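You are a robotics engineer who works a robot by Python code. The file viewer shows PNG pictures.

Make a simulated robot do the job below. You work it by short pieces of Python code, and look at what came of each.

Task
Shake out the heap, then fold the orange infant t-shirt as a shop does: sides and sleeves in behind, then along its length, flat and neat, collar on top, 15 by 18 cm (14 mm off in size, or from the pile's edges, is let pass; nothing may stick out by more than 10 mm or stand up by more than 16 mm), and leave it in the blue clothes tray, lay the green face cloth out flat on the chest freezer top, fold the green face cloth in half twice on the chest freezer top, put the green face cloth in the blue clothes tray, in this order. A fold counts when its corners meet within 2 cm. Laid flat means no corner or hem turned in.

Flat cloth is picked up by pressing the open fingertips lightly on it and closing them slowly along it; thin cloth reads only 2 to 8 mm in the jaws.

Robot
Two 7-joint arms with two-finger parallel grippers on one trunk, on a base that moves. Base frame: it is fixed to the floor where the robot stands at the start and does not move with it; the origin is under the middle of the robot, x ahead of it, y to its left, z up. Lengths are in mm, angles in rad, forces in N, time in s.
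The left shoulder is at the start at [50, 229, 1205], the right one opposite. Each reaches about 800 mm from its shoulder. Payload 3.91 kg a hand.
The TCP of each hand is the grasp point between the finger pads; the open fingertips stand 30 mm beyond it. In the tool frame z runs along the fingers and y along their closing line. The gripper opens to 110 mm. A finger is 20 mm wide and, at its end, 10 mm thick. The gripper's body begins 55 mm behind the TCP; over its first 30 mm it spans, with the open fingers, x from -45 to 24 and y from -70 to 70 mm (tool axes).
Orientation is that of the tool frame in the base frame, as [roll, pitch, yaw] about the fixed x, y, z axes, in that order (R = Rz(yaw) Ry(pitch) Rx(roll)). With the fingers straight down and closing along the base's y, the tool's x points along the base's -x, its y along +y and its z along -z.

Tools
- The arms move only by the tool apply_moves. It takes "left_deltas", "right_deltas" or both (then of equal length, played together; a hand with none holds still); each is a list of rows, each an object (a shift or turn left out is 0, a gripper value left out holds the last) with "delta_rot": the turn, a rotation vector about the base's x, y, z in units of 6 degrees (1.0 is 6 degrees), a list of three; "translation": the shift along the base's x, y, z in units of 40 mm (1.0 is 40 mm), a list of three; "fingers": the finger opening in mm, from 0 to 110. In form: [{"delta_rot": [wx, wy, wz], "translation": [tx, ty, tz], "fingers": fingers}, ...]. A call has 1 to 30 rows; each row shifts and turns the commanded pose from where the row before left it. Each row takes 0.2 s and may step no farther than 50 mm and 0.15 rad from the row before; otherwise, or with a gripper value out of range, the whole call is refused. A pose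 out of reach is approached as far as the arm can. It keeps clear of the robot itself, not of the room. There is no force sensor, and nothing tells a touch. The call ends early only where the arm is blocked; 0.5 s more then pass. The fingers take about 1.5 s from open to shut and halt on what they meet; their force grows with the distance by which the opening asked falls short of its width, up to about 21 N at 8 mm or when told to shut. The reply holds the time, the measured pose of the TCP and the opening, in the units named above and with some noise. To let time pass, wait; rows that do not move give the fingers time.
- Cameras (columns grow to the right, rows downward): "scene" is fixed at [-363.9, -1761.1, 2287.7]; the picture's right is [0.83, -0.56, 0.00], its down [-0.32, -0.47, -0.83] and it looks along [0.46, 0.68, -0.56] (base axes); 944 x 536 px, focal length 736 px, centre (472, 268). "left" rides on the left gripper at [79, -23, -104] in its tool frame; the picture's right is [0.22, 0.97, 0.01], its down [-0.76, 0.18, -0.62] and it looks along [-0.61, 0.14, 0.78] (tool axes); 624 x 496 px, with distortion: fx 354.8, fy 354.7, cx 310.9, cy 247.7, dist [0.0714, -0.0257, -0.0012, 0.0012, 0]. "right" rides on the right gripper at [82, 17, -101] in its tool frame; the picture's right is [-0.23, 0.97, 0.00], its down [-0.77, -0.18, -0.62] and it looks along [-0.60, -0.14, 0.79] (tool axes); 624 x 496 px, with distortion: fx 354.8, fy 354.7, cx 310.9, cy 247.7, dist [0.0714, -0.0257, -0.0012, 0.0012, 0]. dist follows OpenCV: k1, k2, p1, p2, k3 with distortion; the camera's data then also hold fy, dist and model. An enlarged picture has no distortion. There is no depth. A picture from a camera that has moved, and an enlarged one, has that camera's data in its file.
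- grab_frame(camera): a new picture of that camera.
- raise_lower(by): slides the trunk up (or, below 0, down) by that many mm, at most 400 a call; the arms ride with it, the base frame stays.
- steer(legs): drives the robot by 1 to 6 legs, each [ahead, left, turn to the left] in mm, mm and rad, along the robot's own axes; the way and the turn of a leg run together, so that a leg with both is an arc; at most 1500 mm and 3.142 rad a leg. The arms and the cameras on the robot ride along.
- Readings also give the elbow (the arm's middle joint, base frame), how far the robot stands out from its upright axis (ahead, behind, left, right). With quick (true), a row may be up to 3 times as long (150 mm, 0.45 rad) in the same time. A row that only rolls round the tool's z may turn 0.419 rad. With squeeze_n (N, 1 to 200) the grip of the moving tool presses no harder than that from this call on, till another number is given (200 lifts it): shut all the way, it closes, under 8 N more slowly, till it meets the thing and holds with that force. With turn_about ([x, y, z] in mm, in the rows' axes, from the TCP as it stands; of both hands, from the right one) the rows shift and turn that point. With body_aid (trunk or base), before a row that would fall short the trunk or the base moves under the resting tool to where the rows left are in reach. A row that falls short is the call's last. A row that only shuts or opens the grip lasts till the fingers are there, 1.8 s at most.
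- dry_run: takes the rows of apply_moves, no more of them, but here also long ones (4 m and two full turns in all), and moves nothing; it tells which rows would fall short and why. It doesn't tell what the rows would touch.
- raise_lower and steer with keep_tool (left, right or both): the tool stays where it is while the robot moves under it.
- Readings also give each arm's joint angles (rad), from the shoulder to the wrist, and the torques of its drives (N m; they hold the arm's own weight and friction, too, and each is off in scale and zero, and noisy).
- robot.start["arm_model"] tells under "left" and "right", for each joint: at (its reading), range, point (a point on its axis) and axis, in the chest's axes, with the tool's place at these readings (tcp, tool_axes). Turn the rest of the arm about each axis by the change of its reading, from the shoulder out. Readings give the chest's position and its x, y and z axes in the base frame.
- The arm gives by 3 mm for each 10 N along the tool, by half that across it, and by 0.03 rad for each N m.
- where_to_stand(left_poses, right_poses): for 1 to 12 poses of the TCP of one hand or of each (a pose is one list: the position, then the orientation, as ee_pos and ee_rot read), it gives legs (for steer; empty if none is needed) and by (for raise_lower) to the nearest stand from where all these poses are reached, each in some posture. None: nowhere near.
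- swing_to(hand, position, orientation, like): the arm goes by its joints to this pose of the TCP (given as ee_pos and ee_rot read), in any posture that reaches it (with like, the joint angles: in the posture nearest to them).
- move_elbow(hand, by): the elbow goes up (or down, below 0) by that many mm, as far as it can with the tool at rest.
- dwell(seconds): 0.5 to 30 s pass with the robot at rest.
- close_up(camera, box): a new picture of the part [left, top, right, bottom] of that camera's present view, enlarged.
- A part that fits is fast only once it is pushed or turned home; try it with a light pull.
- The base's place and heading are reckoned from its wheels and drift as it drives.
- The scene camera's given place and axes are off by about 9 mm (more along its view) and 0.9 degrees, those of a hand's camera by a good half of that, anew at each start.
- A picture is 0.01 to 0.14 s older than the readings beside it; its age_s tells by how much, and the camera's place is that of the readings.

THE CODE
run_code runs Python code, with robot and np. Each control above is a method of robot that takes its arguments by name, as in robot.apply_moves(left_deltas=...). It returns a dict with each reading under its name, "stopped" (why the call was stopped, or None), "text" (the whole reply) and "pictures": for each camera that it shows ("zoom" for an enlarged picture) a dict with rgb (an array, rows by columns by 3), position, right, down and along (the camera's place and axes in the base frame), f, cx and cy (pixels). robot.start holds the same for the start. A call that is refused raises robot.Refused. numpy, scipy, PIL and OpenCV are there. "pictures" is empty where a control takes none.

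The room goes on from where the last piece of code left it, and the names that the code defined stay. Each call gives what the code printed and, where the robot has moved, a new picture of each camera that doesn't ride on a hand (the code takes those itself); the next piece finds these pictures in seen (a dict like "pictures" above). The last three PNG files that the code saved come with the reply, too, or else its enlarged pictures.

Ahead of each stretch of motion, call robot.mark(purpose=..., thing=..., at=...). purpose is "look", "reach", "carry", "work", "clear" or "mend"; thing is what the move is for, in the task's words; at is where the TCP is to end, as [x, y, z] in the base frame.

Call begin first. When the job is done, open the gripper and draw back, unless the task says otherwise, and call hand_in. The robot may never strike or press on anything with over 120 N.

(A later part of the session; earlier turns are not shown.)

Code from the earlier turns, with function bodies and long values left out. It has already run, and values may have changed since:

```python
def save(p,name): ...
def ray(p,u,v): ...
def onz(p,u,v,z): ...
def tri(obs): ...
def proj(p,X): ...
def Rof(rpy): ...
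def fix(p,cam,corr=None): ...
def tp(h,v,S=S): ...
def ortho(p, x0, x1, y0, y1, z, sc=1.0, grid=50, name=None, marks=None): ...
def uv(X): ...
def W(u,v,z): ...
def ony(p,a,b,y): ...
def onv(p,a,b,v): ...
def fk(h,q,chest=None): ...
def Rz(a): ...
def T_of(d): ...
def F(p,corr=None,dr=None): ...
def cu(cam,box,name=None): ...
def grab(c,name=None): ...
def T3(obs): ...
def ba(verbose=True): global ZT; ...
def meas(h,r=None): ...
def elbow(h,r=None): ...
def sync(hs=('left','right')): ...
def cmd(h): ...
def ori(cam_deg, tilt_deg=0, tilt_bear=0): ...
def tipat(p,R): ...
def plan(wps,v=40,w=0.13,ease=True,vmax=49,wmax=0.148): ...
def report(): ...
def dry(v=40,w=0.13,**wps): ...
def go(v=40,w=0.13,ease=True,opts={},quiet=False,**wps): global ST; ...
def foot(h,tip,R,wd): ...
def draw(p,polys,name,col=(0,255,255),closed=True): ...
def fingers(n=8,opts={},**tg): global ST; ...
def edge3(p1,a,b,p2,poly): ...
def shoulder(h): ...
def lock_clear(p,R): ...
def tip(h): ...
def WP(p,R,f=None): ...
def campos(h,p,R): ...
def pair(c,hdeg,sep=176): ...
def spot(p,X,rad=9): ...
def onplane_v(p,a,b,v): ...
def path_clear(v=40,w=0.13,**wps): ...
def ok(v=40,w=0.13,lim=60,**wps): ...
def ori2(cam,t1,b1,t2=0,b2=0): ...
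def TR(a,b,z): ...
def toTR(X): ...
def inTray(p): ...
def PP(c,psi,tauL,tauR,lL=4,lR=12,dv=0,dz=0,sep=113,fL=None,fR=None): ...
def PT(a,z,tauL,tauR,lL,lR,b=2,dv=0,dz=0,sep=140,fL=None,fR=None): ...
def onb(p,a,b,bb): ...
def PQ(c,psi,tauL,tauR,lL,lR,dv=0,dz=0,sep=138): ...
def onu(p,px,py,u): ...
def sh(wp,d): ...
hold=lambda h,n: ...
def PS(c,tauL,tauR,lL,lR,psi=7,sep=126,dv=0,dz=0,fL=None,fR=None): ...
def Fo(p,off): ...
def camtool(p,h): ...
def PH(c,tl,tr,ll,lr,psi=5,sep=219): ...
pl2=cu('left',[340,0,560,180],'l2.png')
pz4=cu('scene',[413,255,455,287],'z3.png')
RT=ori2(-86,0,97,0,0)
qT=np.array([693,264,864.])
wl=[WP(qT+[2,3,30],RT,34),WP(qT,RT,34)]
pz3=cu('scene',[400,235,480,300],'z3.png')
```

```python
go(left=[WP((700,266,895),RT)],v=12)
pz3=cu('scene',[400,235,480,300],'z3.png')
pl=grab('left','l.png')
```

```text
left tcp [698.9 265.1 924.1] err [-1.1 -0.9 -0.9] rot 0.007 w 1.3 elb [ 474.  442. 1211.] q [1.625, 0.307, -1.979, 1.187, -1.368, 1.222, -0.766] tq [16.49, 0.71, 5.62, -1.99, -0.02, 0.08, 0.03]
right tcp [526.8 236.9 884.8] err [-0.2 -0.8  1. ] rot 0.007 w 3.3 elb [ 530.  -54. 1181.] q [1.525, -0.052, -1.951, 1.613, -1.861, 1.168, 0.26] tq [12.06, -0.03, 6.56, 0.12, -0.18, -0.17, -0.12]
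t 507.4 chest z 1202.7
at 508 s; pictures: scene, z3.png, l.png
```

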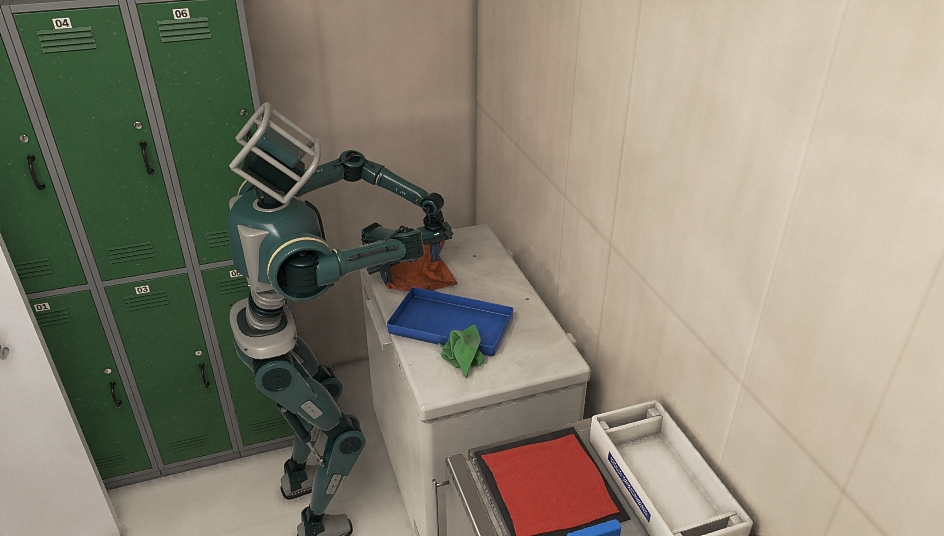

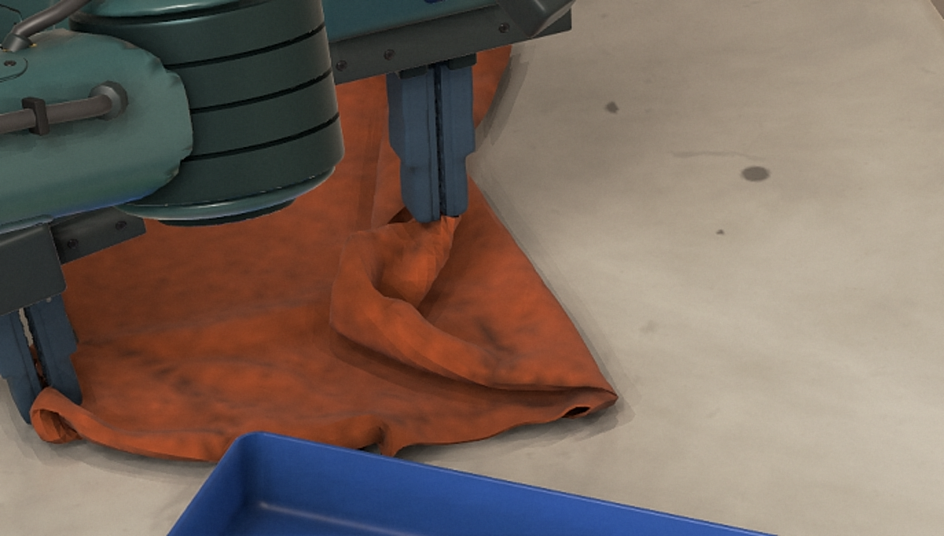

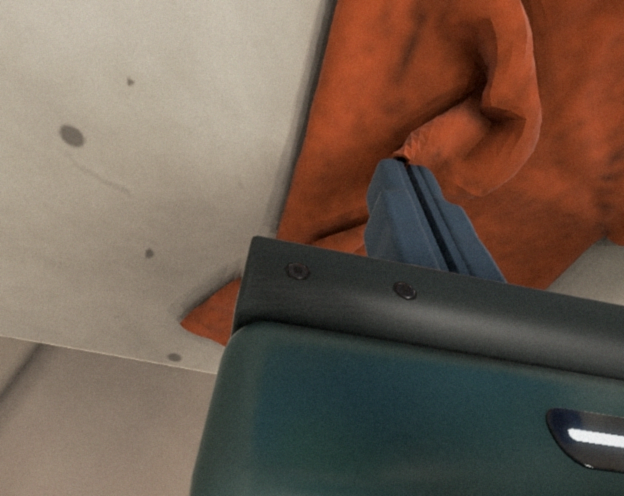

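```python
robot.mark(purpose='work',thing='far sleeve of the orange infant t-shirt, straightened',at=W(770,278,980).tolist())
wl=[WP((725,270,935),ori2(-86,0,97,4,0)),WP((775,277,950),ori2(-86,0,97,12,-2))]
if ok(left=wl,v=18): go(left=wl,v=18)
pz3=cu('scene',[400,225,490,300],'z3.png')
pl=grab('left','l.png')
```

```text
locker clearance 93; 7 rows: every row is in reach
left tcp [767.8 276.2 978.3] err [-1. -1. -1.] rot 0.007 w 0.7 elb [ 477.  431. 1231.] q [1.691, 0.269, -1.965, 1.035, -1.401, 1.147, -0.853] tq [16.46, 0.66, 5.46, -1.91, -0.27, -0.28, 0.15]
right tcp [526.7 236.9 884.8] err [-0.3 -0.8  1. ] rot 0.007 w 3.3 elb [ 530.  -54. 1181.] q [1.527, -0.052, -1.95, 1.614, -1.861, 1.169, 0.26] tq [11.96, 0.35, 6.52, 0.1, -0.19, -0.23, -0.12]
t 510.3 chest z 1202.5
at 511 s; pictures: scene, z3.png, l.png
```

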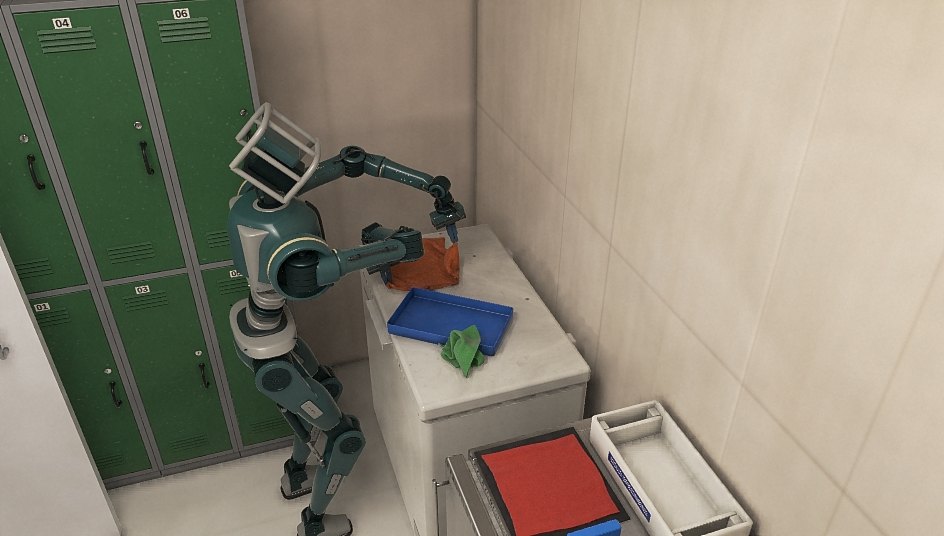

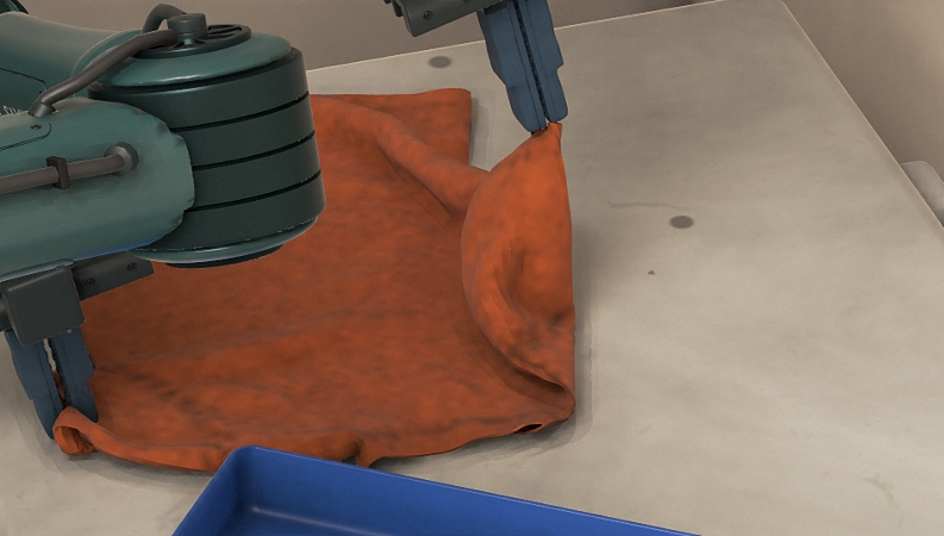

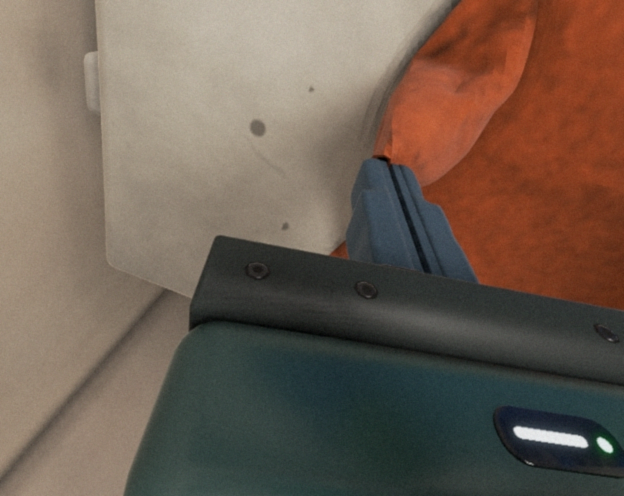

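```python
robot.mark(purpose='work',thing='far sleeve of the orange infant t-shirt, folded in behind',at=W(672,268,905).tolist())
wl=[WP((745,273,945),ori2(-86,0,97,4,0)),WP((705,270,917),ori2(-86,0,97,-8,4)),WP((666,266,878),ori2(-86,0,97,-20,4))]
if ok(left=wl,v=20): go(left=wl,v=20)
pz3=cu('scene',[400,225,490,300],'z3.png')
pl=grab('left','l.png')
ortho(F(pz3),560,820,130,500,856,2.2,grid=20,name='os.png');
```

```text
locker clearance 97; 8 rows: every row is in reach
left tcp [674.9 266.  905.5] err [-1.3 -0.7 -0.7] rot 0.007 w 0.7 elb [ 484.  403. 1176.] q [1.506, 0.18, -1.936, 0.846, -1.162, 1.531, -0.99] tq [17.13, 0.32, 4.6, -1.25, 0.06, 0.23, 0.11]
right tcp [526.8 237.  884.8] err [-0.3 -0.7  1. ] rot 0.007 w 3.3 elb [ 530.  -54. 1181.] q [1.527, -0.052, -1.95, 1.614, -1.861, 1.169, 0.26] tq [12.01, -0.05, 6.56, 0.03, -0.18, -0.17, -0.11]
t 513.6 chest z 1202.5
at 514 s; pictures: scene, z3.png, l.png, os.png
```

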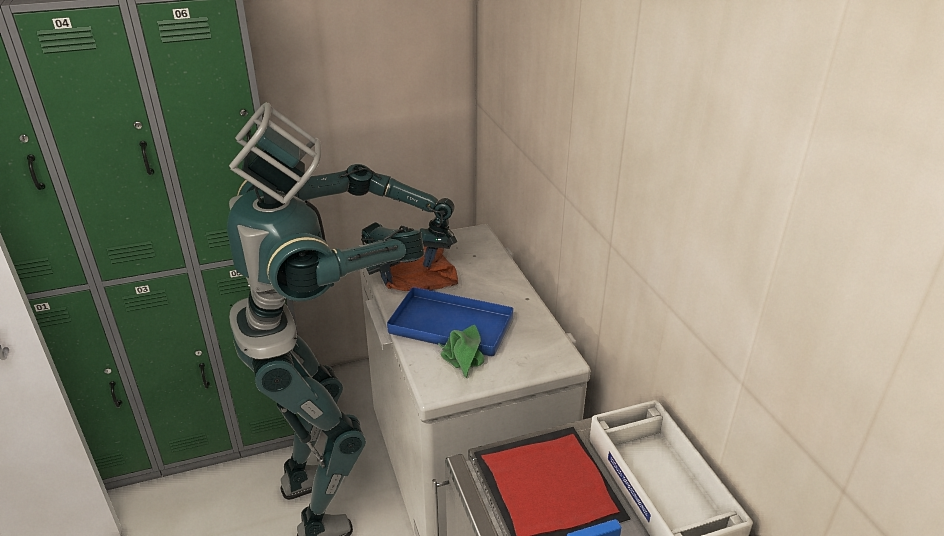

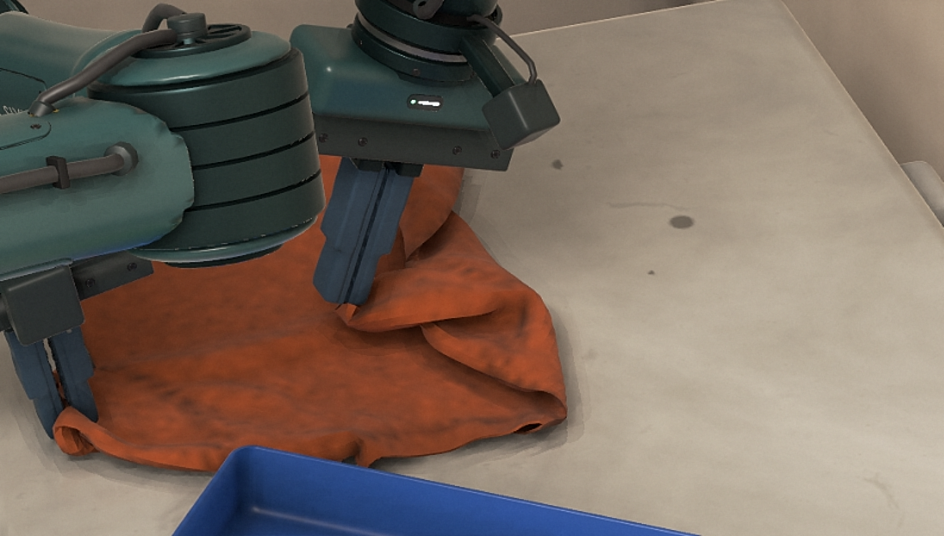

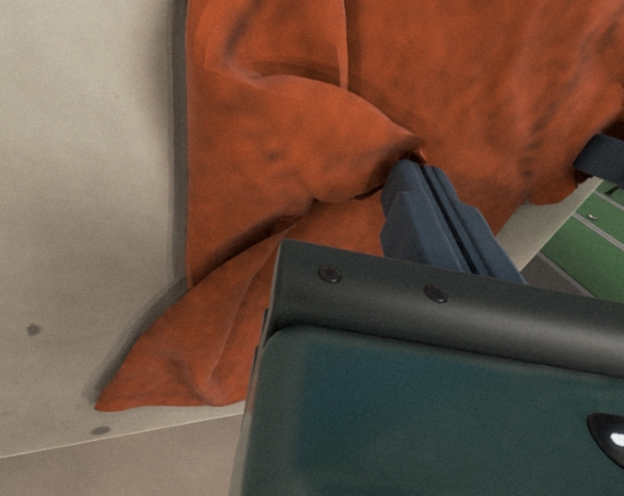

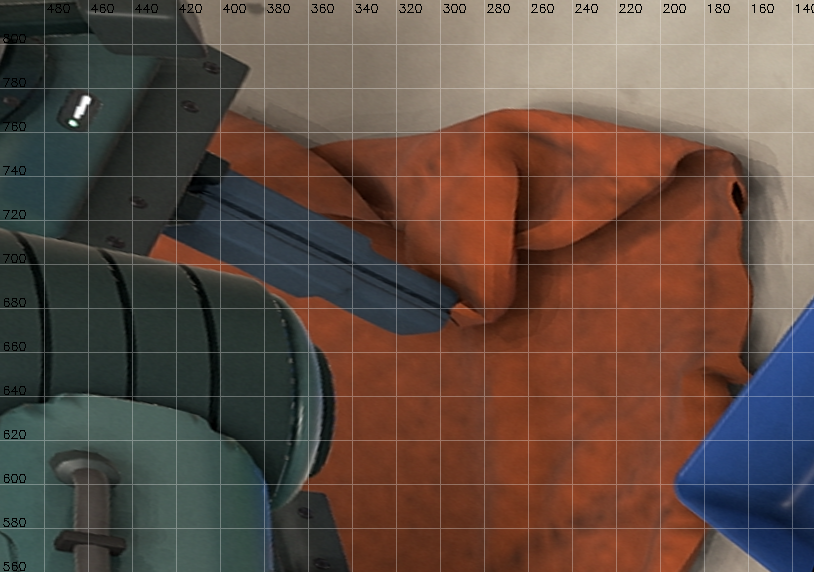

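```python
wl=[WP((662,298,876),ori2(-86,0,97,-20,4))]
if ok(left=wl,v=12): go(left=wl,v=12)
pz3=cu('scene',[400,225,490,300],'z3.png')
pl=grab('left','l.png')
ortho(F(pz3),560,820,130,500,856,2.2,grid=20,name='os.png');
```

```text
locker clearance 98; 4 rows: every row is in reach
left tcp [671.2 297.4 903.5] err [-1.  -1.3 -0.7] rot 0.009 w 0.4 elb [ 478.  428. 1177.] q [1.513, 0.26, -1.941, 0.902, -1.178, 1.52, -1.018] tq [16.43, 0.43, 4.28, -1.34, 0.04, 0.25, 0.05]
right tcp [526.8 237.  884.8] err [-0.3 -0.7  1. ] rot 0.007 w 3.3 elb [ 530.  -54. 1181.] q [1.527, -0.052, -1.95, 1.614, -1.861, 1.169, 0.26] tq [12.03, -0.09, 6.57, -0.01, -0.18, -0.14, -0.12]
t 519.5 chest z 1202.5
at 520 s; pictures: scene, z3.png, l.png, os.png
```

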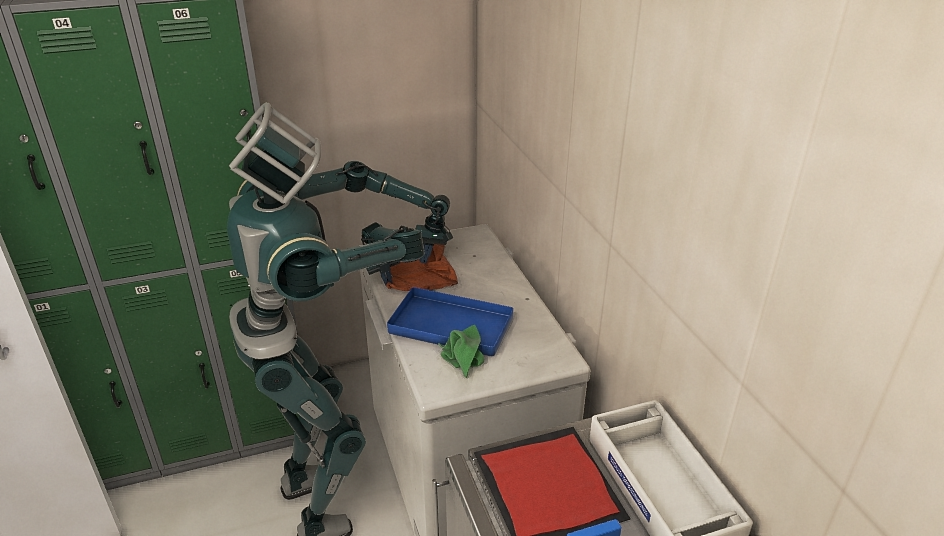

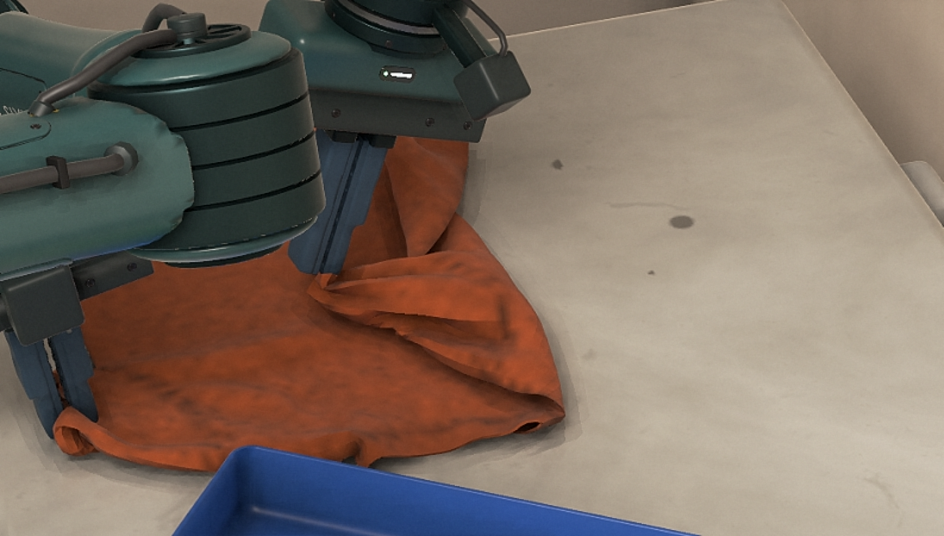

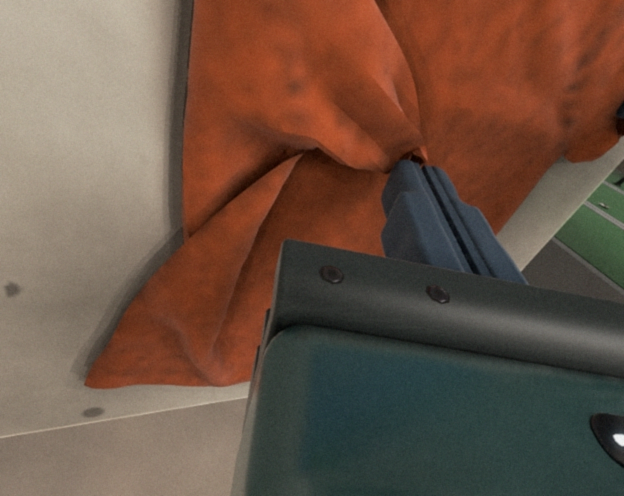

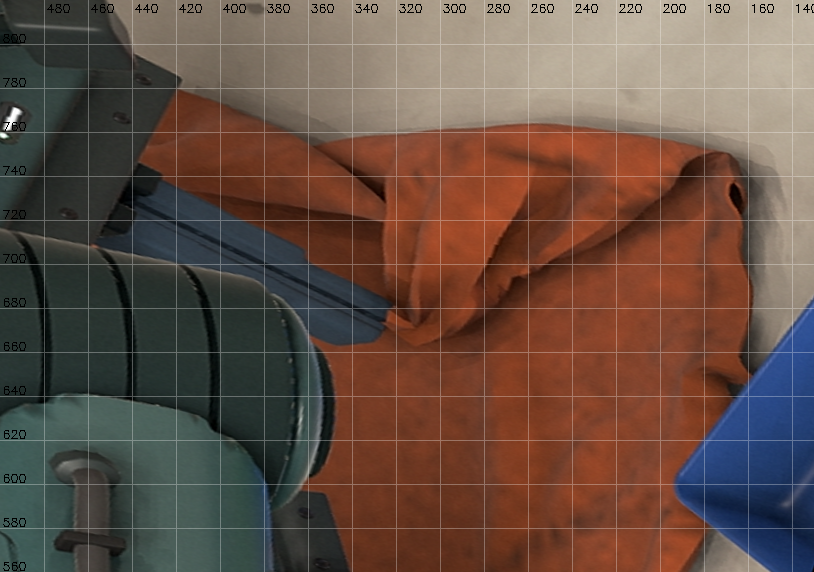

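```python
wl=[WP((651,297,866),ori2(-86,0,97,-24,4),0),WP((647,297,866),ori2(-86,0,97,-24,4),16)]
wl2=[WP((652,298,885),ori2(-86,0,97,-22,4),24),WP((712,310,945),ori2(-86,0,97,-8,4),36)]
if ok(left=wl+wl2,v=[10,2,16,30]):
    go(left=wl,v=[10,1.5],quiet=True)
    robot.mark(purpose='clear',thing='far sleeve of the orange infant t-shirt',at=W(716,310,975).tolist())
    go(left=wl2,v=[16,30])
pz3=cu('scene',[380,225,490,305],'z3.png')
pl=grab('left','l.png')
ortho(F(pz3),500,820,130,500,856,2.2,grid=20,name='os.png');
```

```text
locker clearance 94; 9 rows: every row is in reach
left tcp [714.6 309.5 974.3] err [-1.5 -0.8 -0.4] rot 0.003 w 38.5 elb [ 475.  438. 1222.] q [1.656, 0.297, -1.929, 0.946, -1.225, 1.468, -1.005] tq [17.02, 0.69, 4.87, -1.43, -0.03, 0.06, 0.19]
right tcp [526.8 237.  884.7] err [-0.3 -0.7  0.9] rot 0.007 w 3.3 elb [ 529.  -54. 1182.] q [1.524, -0.052, -1.953, 1.613, -1.862, 1.168, 0.26] tq [12.18, -0.09, 6.54, 0.13, -0.18, -0.16, -0.12]
t 527.2 chest z 1203.6
at 527 s; pictures: scene, z3.png, l.png, os.png
```

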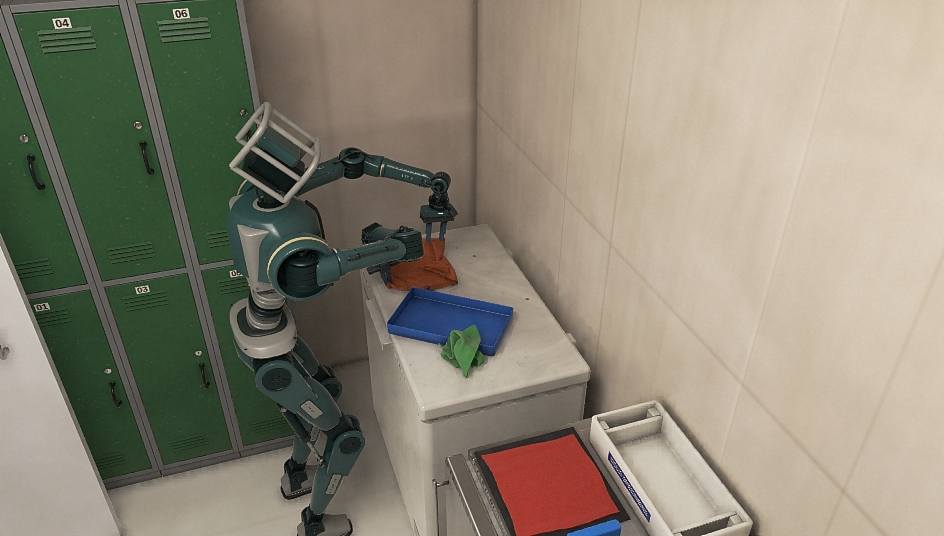

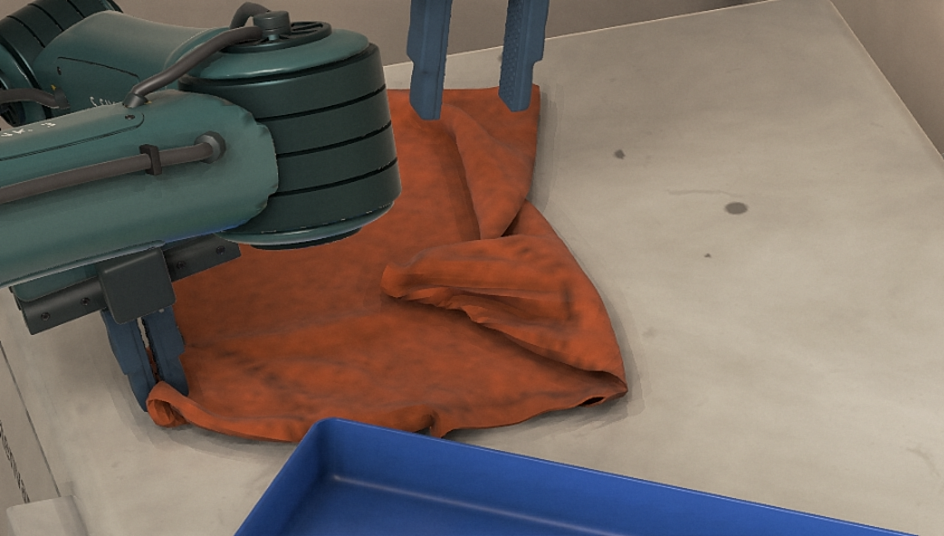

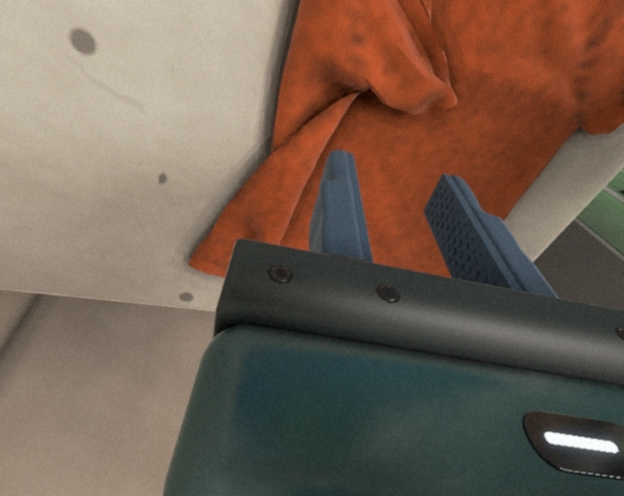

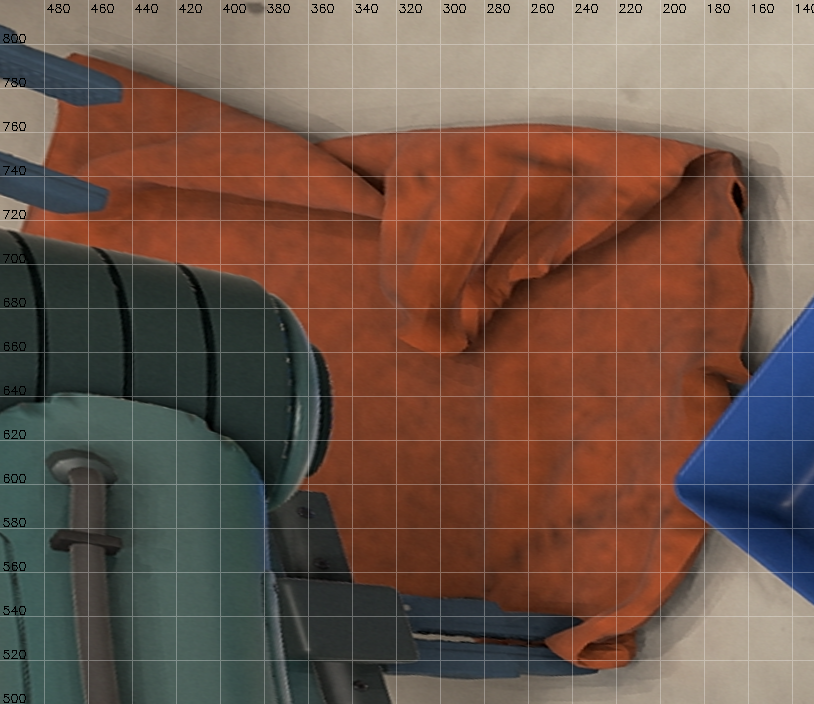

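```python
robot.mark(purpose='work',thing='near sleeve of the orange infant t-shirt, folded in behind',at=W(585,250,945).tolist())
wr=[WP((545,242,882),ori2(92,4,97,10,2)),WP((585,248,915),ori2(92,4,97,8,2))]
wl=[WP((740,345,945),ori2(-86,0,97,-2,4),36),WP((768,385,940),ori2(-86,4,97,6,4),38)]
if ok(left=wl,right=wr,v=24): go(left=wl,right=wr,v=24)
pz3=cu('scene',[370,225,480,305],'z3.png')
pl=grab('left','l.png'); pr=grab('right','r.png')
```

```text
locker clearance 90; 5 rows: every row is in reach
left tcp [764.  382.7 969.4] err [-1.1 -0.  -0.4] rot 0.005 w 37.4 elb [ 466.  462. 1222.] q [1.658, 0.375, -1.967, 0.909, -1.386, 1.274, -1.087] tq [17.55, -0.16, 4.57, -2.1, -0.21, -0.12, 0.13]
right tcp [580.8 245.2 945.6] err [-0.3 -0.6  0.9] rot 0.003 w 3.3 elb [ 531.  -60. 1205.] q [1.592, -0.031, -1.822, 1.436, -1.651, 1.25, -0.012] tq [13.67, 0.25, 6.71, -0.18, -0.2, -0.32, -0.08]
t 528.7 chest z 1203.6
at 529 s; pictures: scene, z3.png, l.png, r.png
```

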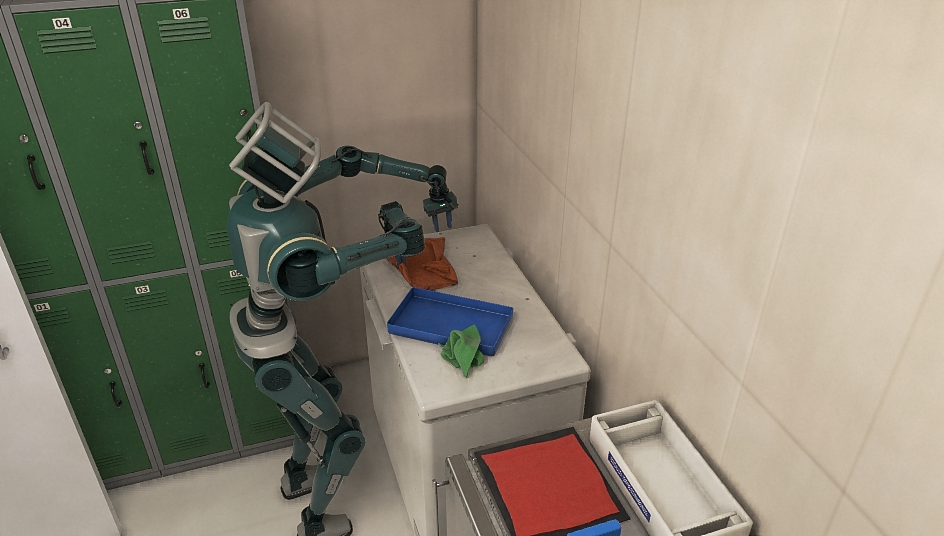

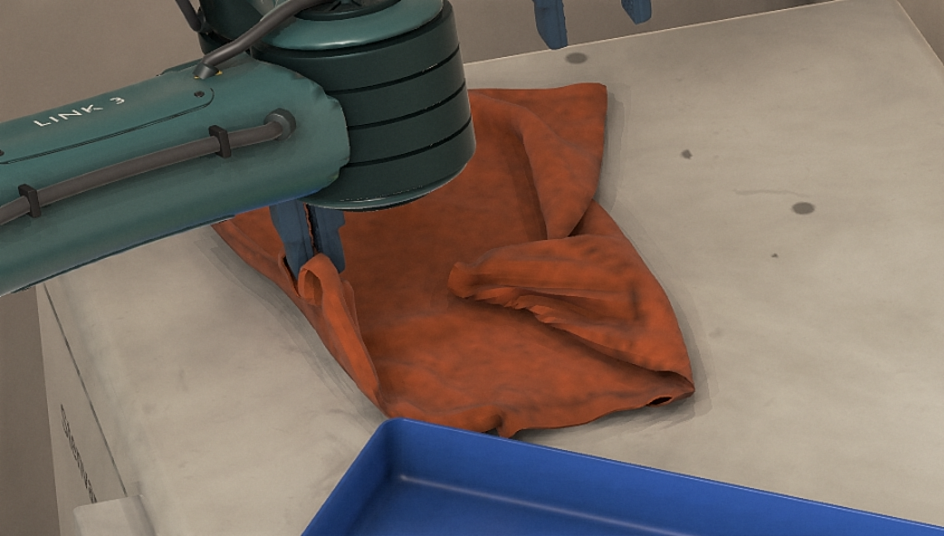

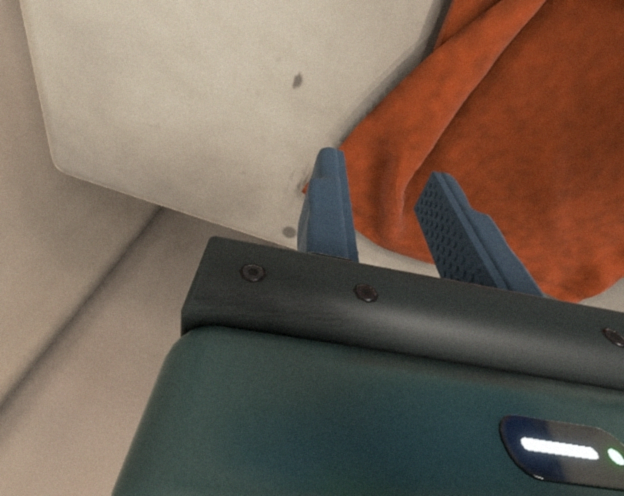

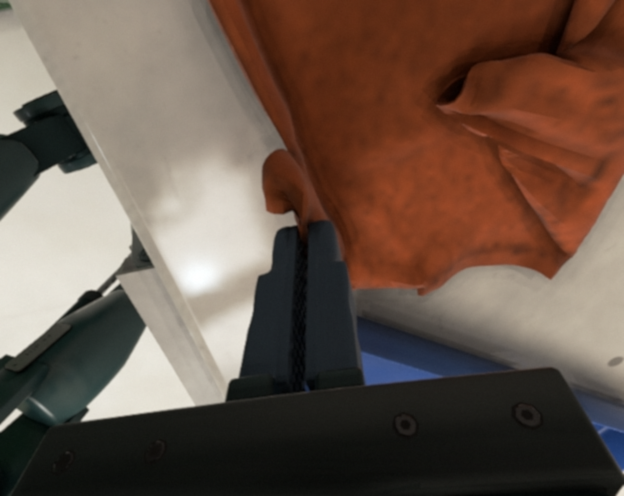

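```python
robot.mark(purpose='work',thing='near sleeve of the orange infant t-shirt, folded in behind',at=W(672,258,905).tolist())
wr=[WP((622,253,918),ori2(92,4,97,10,2)),WP((655,257,900),ori2(92,4,97,13,2)),WP((678,260,876),ori2(92,4,97,16,2))]
if ok(right=wr,v=22): go(right=wr,v=22)
pz3=cu('scene',[370,225,480,305],'z3.png')
pl=grab('left'); pr=grab('right','r.png')
ortho(F(pr),520,820,130,420,858,2.4,grid=20,name='or.png');
```

```text
locker clearance 999; 6 rows: every row is in reach
left tcp [764.  382.7 969.7] err [-1.1 -0.  -0.1] rot 0.006 w 37.4 elb [ 466.  462. 1222.] q [1.658, 0.377, -1.967, 0.909, -1.386, 1.274, -1.087] tq [16.61, -0.26, 4.89, -2.16, -0.15, -0.09, 0.06]
right tcp [669.2 256.8 905.6] err [-0.8 -0.8  0.8] rot 0.005 w 3.3 elb [ 522.  -28. 1175.] q [1.497, -0.138, -1.885, 1.065, -1.747, 1.134, -0.218] tq [14.84, -0.04, 5.81, -0.48, -0.3, -0.33, -0.06]
t 530.3 chest z 1203.6
at 530 s; pictures: scene, z3.png, r.png, or.png
```

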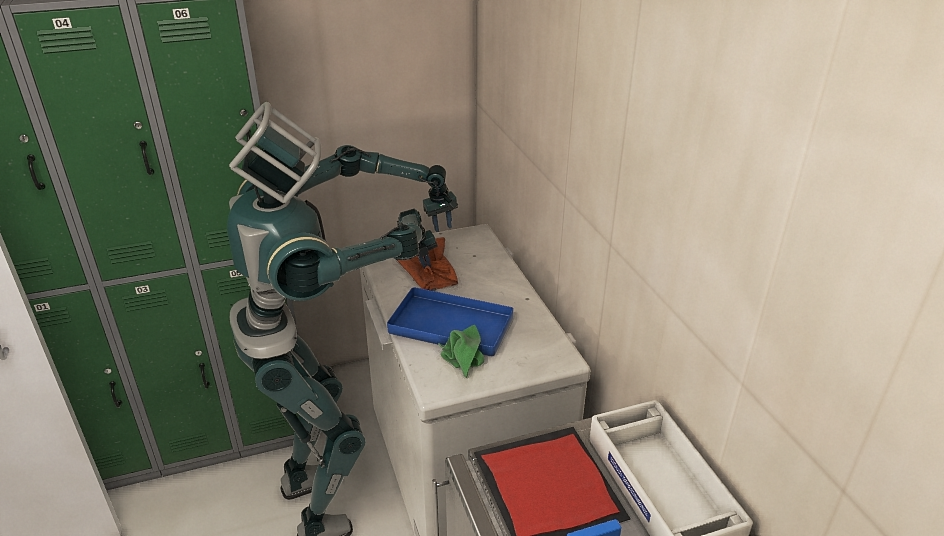

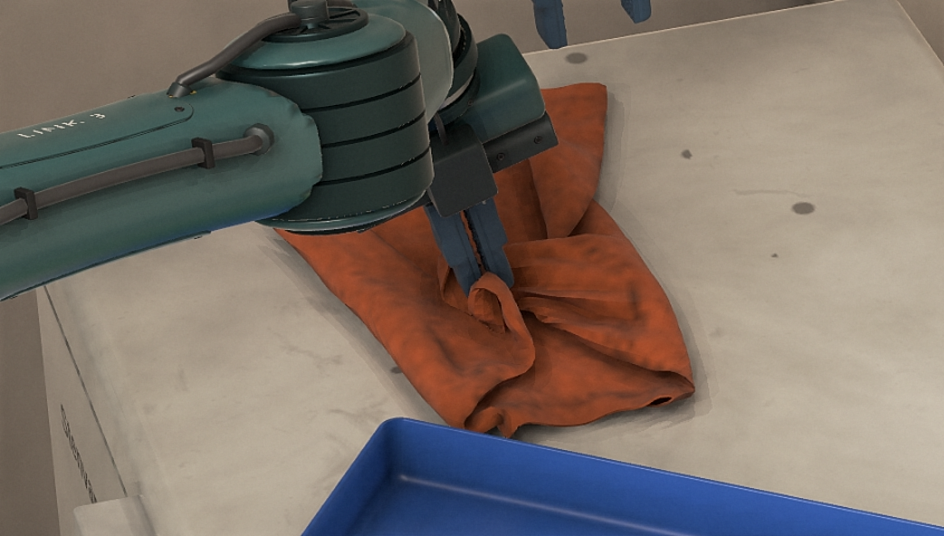

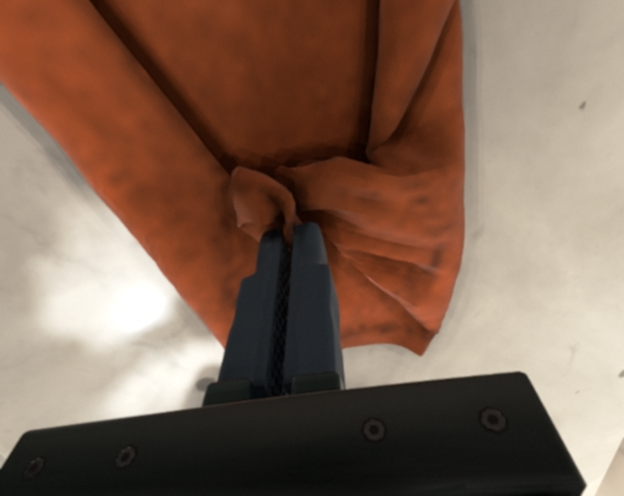

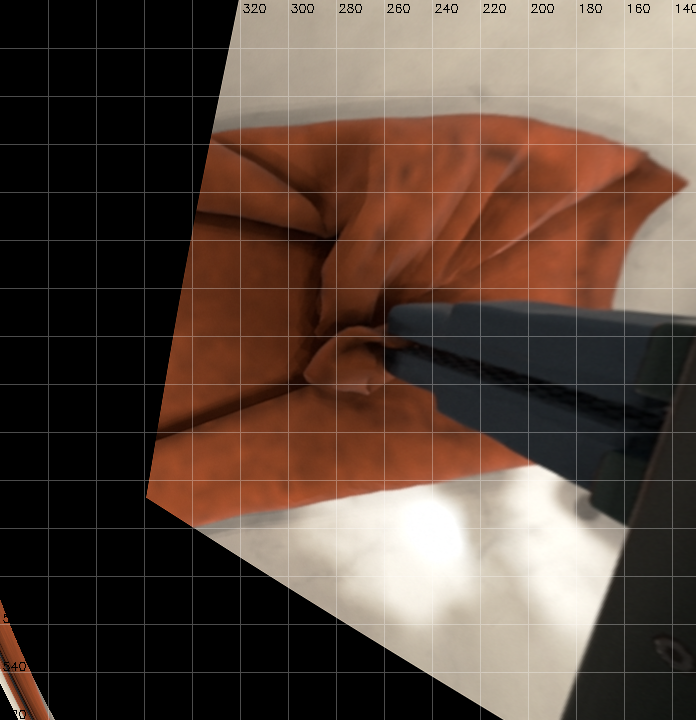

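```python
R2=ori2(92,4,97,18,2)
wr=[WP((686,270,870),R2,0),WP((700,272,871),R2,26)]
wr2=[WP((706,272,880),R2,30),WP((690,272,905),ori2(92,6,97,14,2),34),WP((640,310,945),ori2(96,18,95,8,2),38)]
if ok(right=wr+wr2,v=[10,4,14,24,30]):
    go(right=wr,v=[10,4],quiet=True)
    robot.mark(purpose='clear',thing='near sleeve of the orange infant t-shirt',at=W(637,300,973).tolist())
    go(right=wr2,v=[14,24,30])
pz3=cu('scene',[370,225,480,305],'z3.png')
pl=grab('left'); pr=grab('right','r.png')
ortho(F(pz3),500,820,130,500,858,2.2,grid=20,name='os.png');
```

```text
locker clearance 999; 11 rows: every row is in reach
left tcp [764.  382.7 969.6] err [-1.1 -0.  -0.2] rot 0.006 w 37.4 elb [ 466.  462. 1222.] q [1.658, 0.377, -1.967, 0.909, -1.386, 1.274, -1.087] tq [17.09, -0.13, 4.6, -1.87, -0.16, -0.04, 0.1]
right tcp [636.3 299.8 973.8] err [-0.4 -0.8  0.5] rot 0.002 w 37.4 elb [ 527.  -44. 1190.] q [1.536, -0.082, -1.695, 1.161, -1.595, 1.112, -0.326] tq [14.15, -0.25, 6.74, -0.49, 0.04, -0.48, -0.16]
t 533.6 chest z 1203.6
at 534 s; pictures: scene, z3.png, r.png, os.png
```

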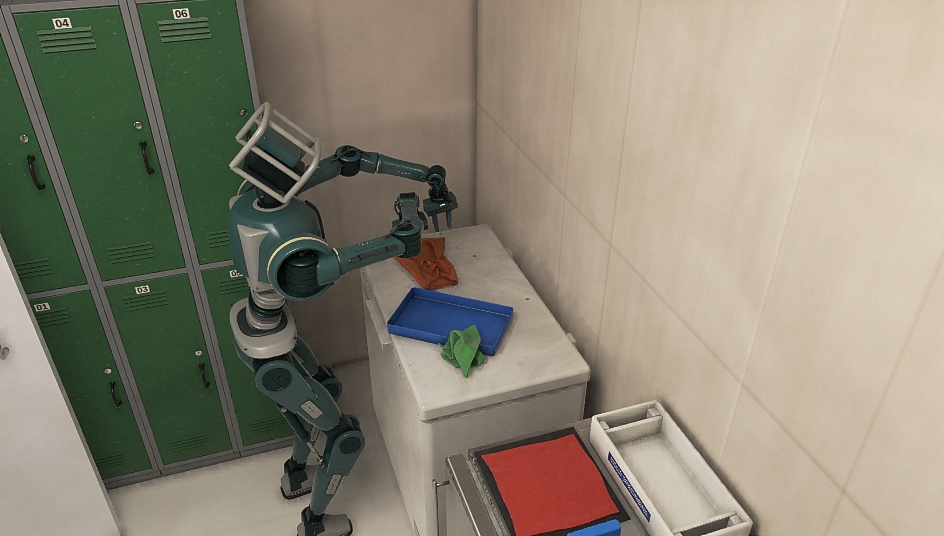

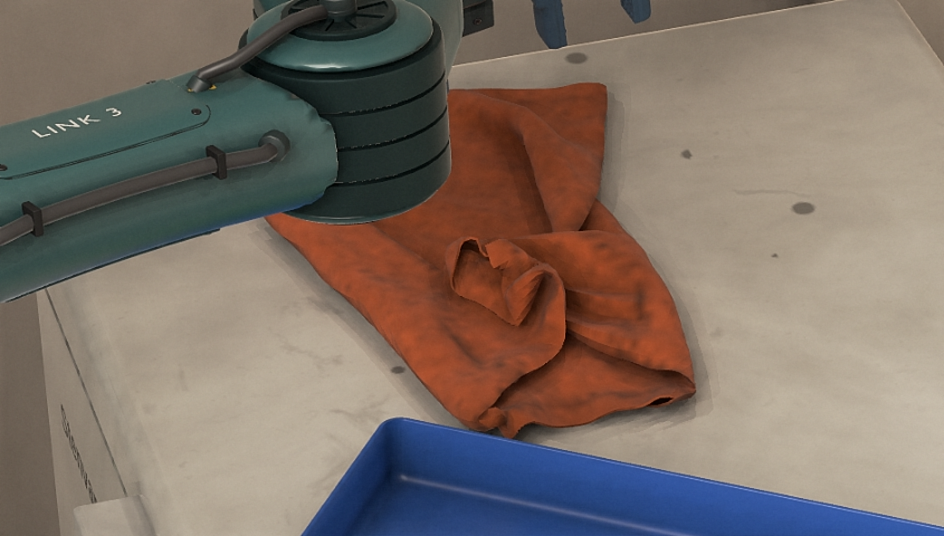

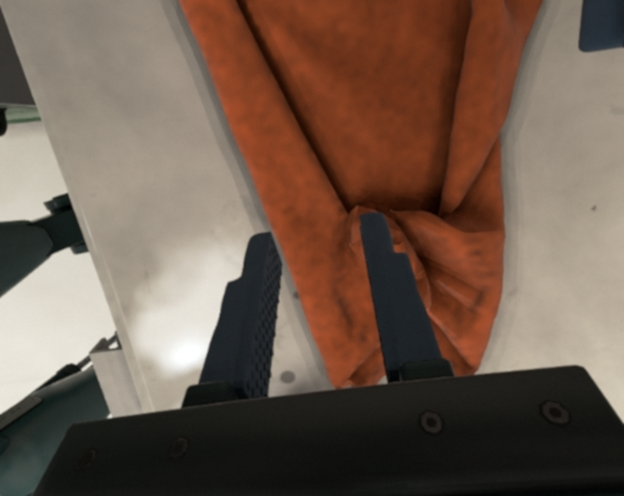

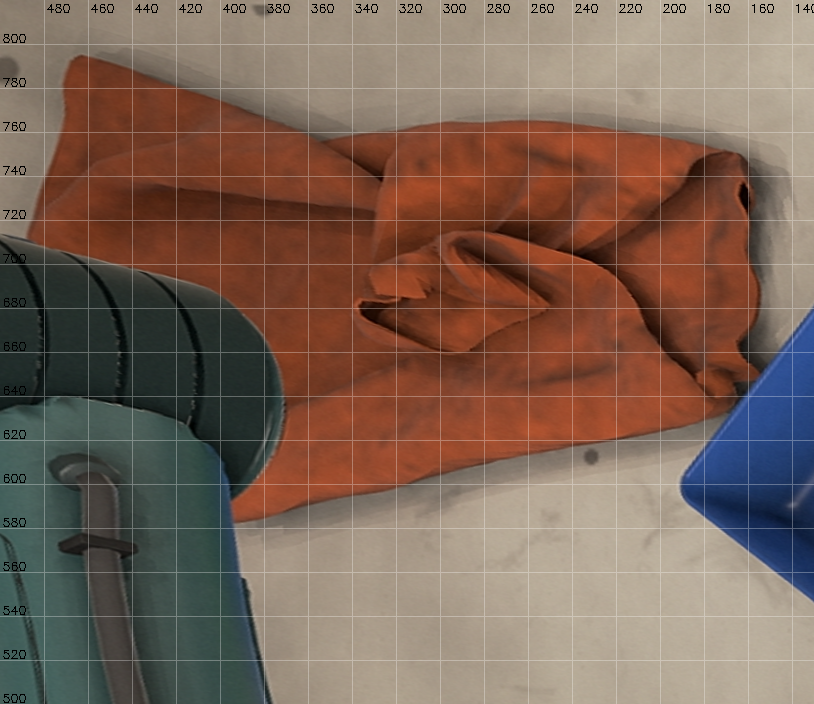

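```python
pz4=cu('scene',[413,252,455,284],'z3.png')
pr2=cu('right',[300,160,520,380],'r2.png')
pl=grab('left','l.png')
```

```text
at 534 s; pictures: z3.png, r2.png, l.png
```

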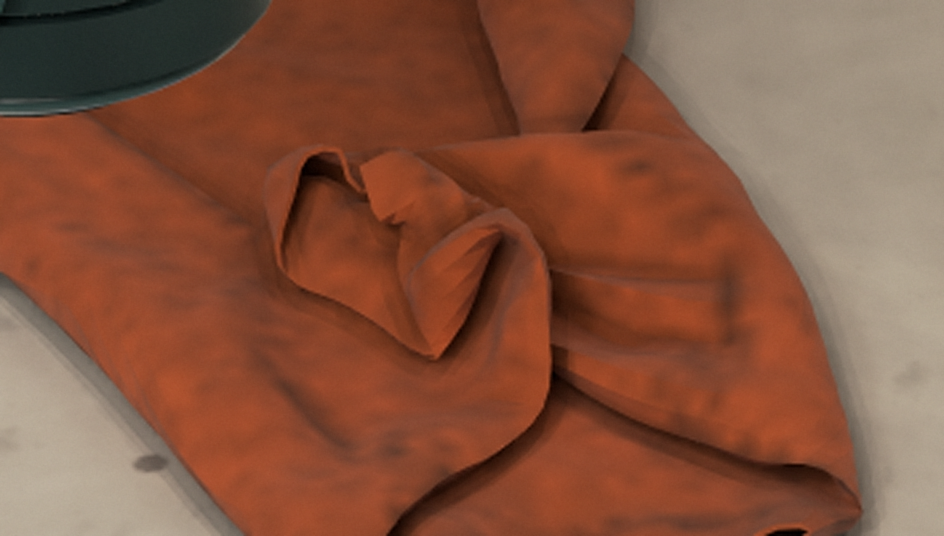

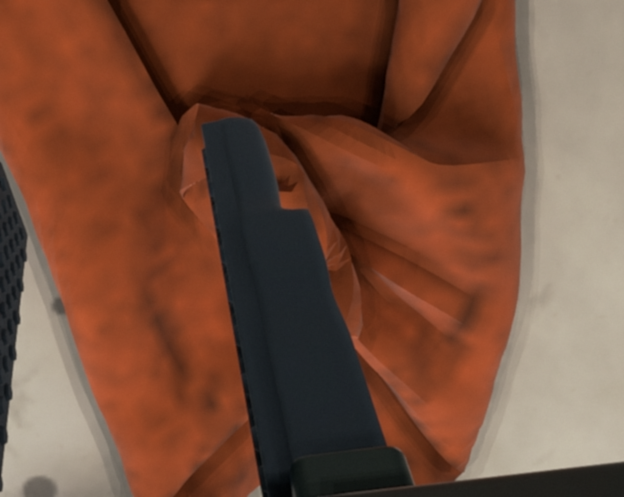

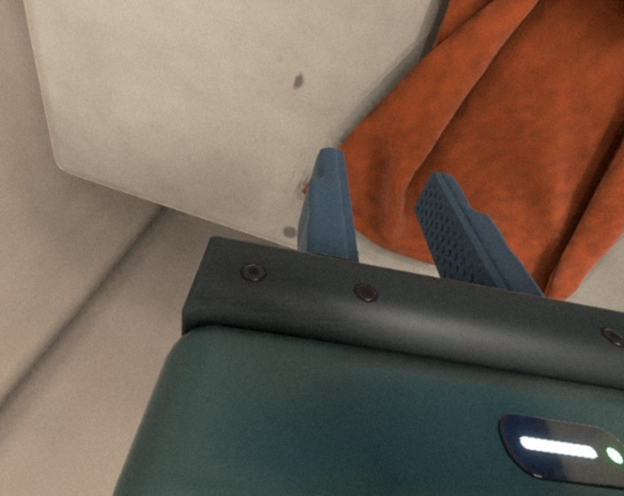

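```python
print('dot',T3([(pr2,40,486),(pz4,150,463)]), onz(F(pr2),40,486,850), onz(F(pz4),150,463,850))
print('ring top',T3([(pr2,198,104),(pz4,315,148)]))
print('ring outer',T3([(pr2,182,192),(pz4,280,258)]))
print('bend top',T3([(pr2,345,255),(pz4,503,210)]))
print('flap edge',T3([(pr2,358,342),(pz4,550,372)]))
print('armpit far',T3([(pr2,385,133),(pz4,585,130)]))
for z in (862,868,874): print(z,onz(F(pz4),435,358,z),onz(F(pz4),355,310,z))
```

```text
dot (array([606.9, 195.3, 883.1]), [3.1, 3.1]) [606.31460021 168.83039802 850.        ] [615.08283968 242.59716456 850.        ]
ring top (array([670.6, 306.9, 879.2]), [0.6, 0.6])
ring outer (array([660. , 280.4, 870.9]), [4.6, 4.6])
bend top (array([703.3, 260.2, 887.1]), [3.2, 3.2])
flap edge (array([707.1, 222.9, 870.8]), [8.4, 8.4])
armpit far (array([725.1, 291.2, 880.4]), [3.4, 3.4])
862 [679.66031616 244.36036172 862.        ] [668.46126308 267.8297174  862.        ]
868 [677.32655255 235.78063748 868.        ] [666.17468573 259.15110699 868.        ]
874 [674.99278894 227.20091323 874.        ] [663.88810839 250.47249658 874.        ]
at 534 s; pictures: none, as the robot has not moved
```

```python
RT=ori2(-86,0,97,-4,4)
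wl=[WP((735,330,945),ori2(-86,2,97,2,4),34),WP((683,262,915),RT,32)]
wr=[WP((585,330,945),ori2(96,22,95,10,2),38),WP((560,350,925),ori2(98,26,95,12,2),38)]
if ok(left=wl,right=wr,v=32):
    robot.mark(purpose='mend',thing='near sleeve cuff of the orange infant t-shirt',at=W(680,255,900).tolist())
    go(left=wl,right=wr,v=32)
pz4=cu('scene',[413,252,455,284],'z3.png')
pl=grab('left','l.png'); pr=grab('right','r.png')
```

```text
locker clearance 90; 6 rows: every row is in reach
left tcp [684.7 261.7 944.8] err [-0.4 -0.4 -0.1] rot 0.004 w 32.6 elb [ 474.  442. 1223.] q [1.667, 0.309, -1.976, 1.208, -1.293, 1.304, -0.768] tq [15.38, 0.05, 5.61, -1.42, -0.02, -0.03, 0.11]
right tcp [554.5 336.  952. ] err [-0.6 -0.8  0.5] rot 0.005 w 37.4 elb [ 527.  -43. 1179.] q [1.51, -0.089, -1.768, 1.45, -1.848, 0.935, 0.033] tq [12.6, -0.62, 7.21, 0.23, -0.22, -0.5, -0.07]
t 535.5 chest z 1202.0
at 536 s; pictures: scene, z3.png, l.png, r.png
```

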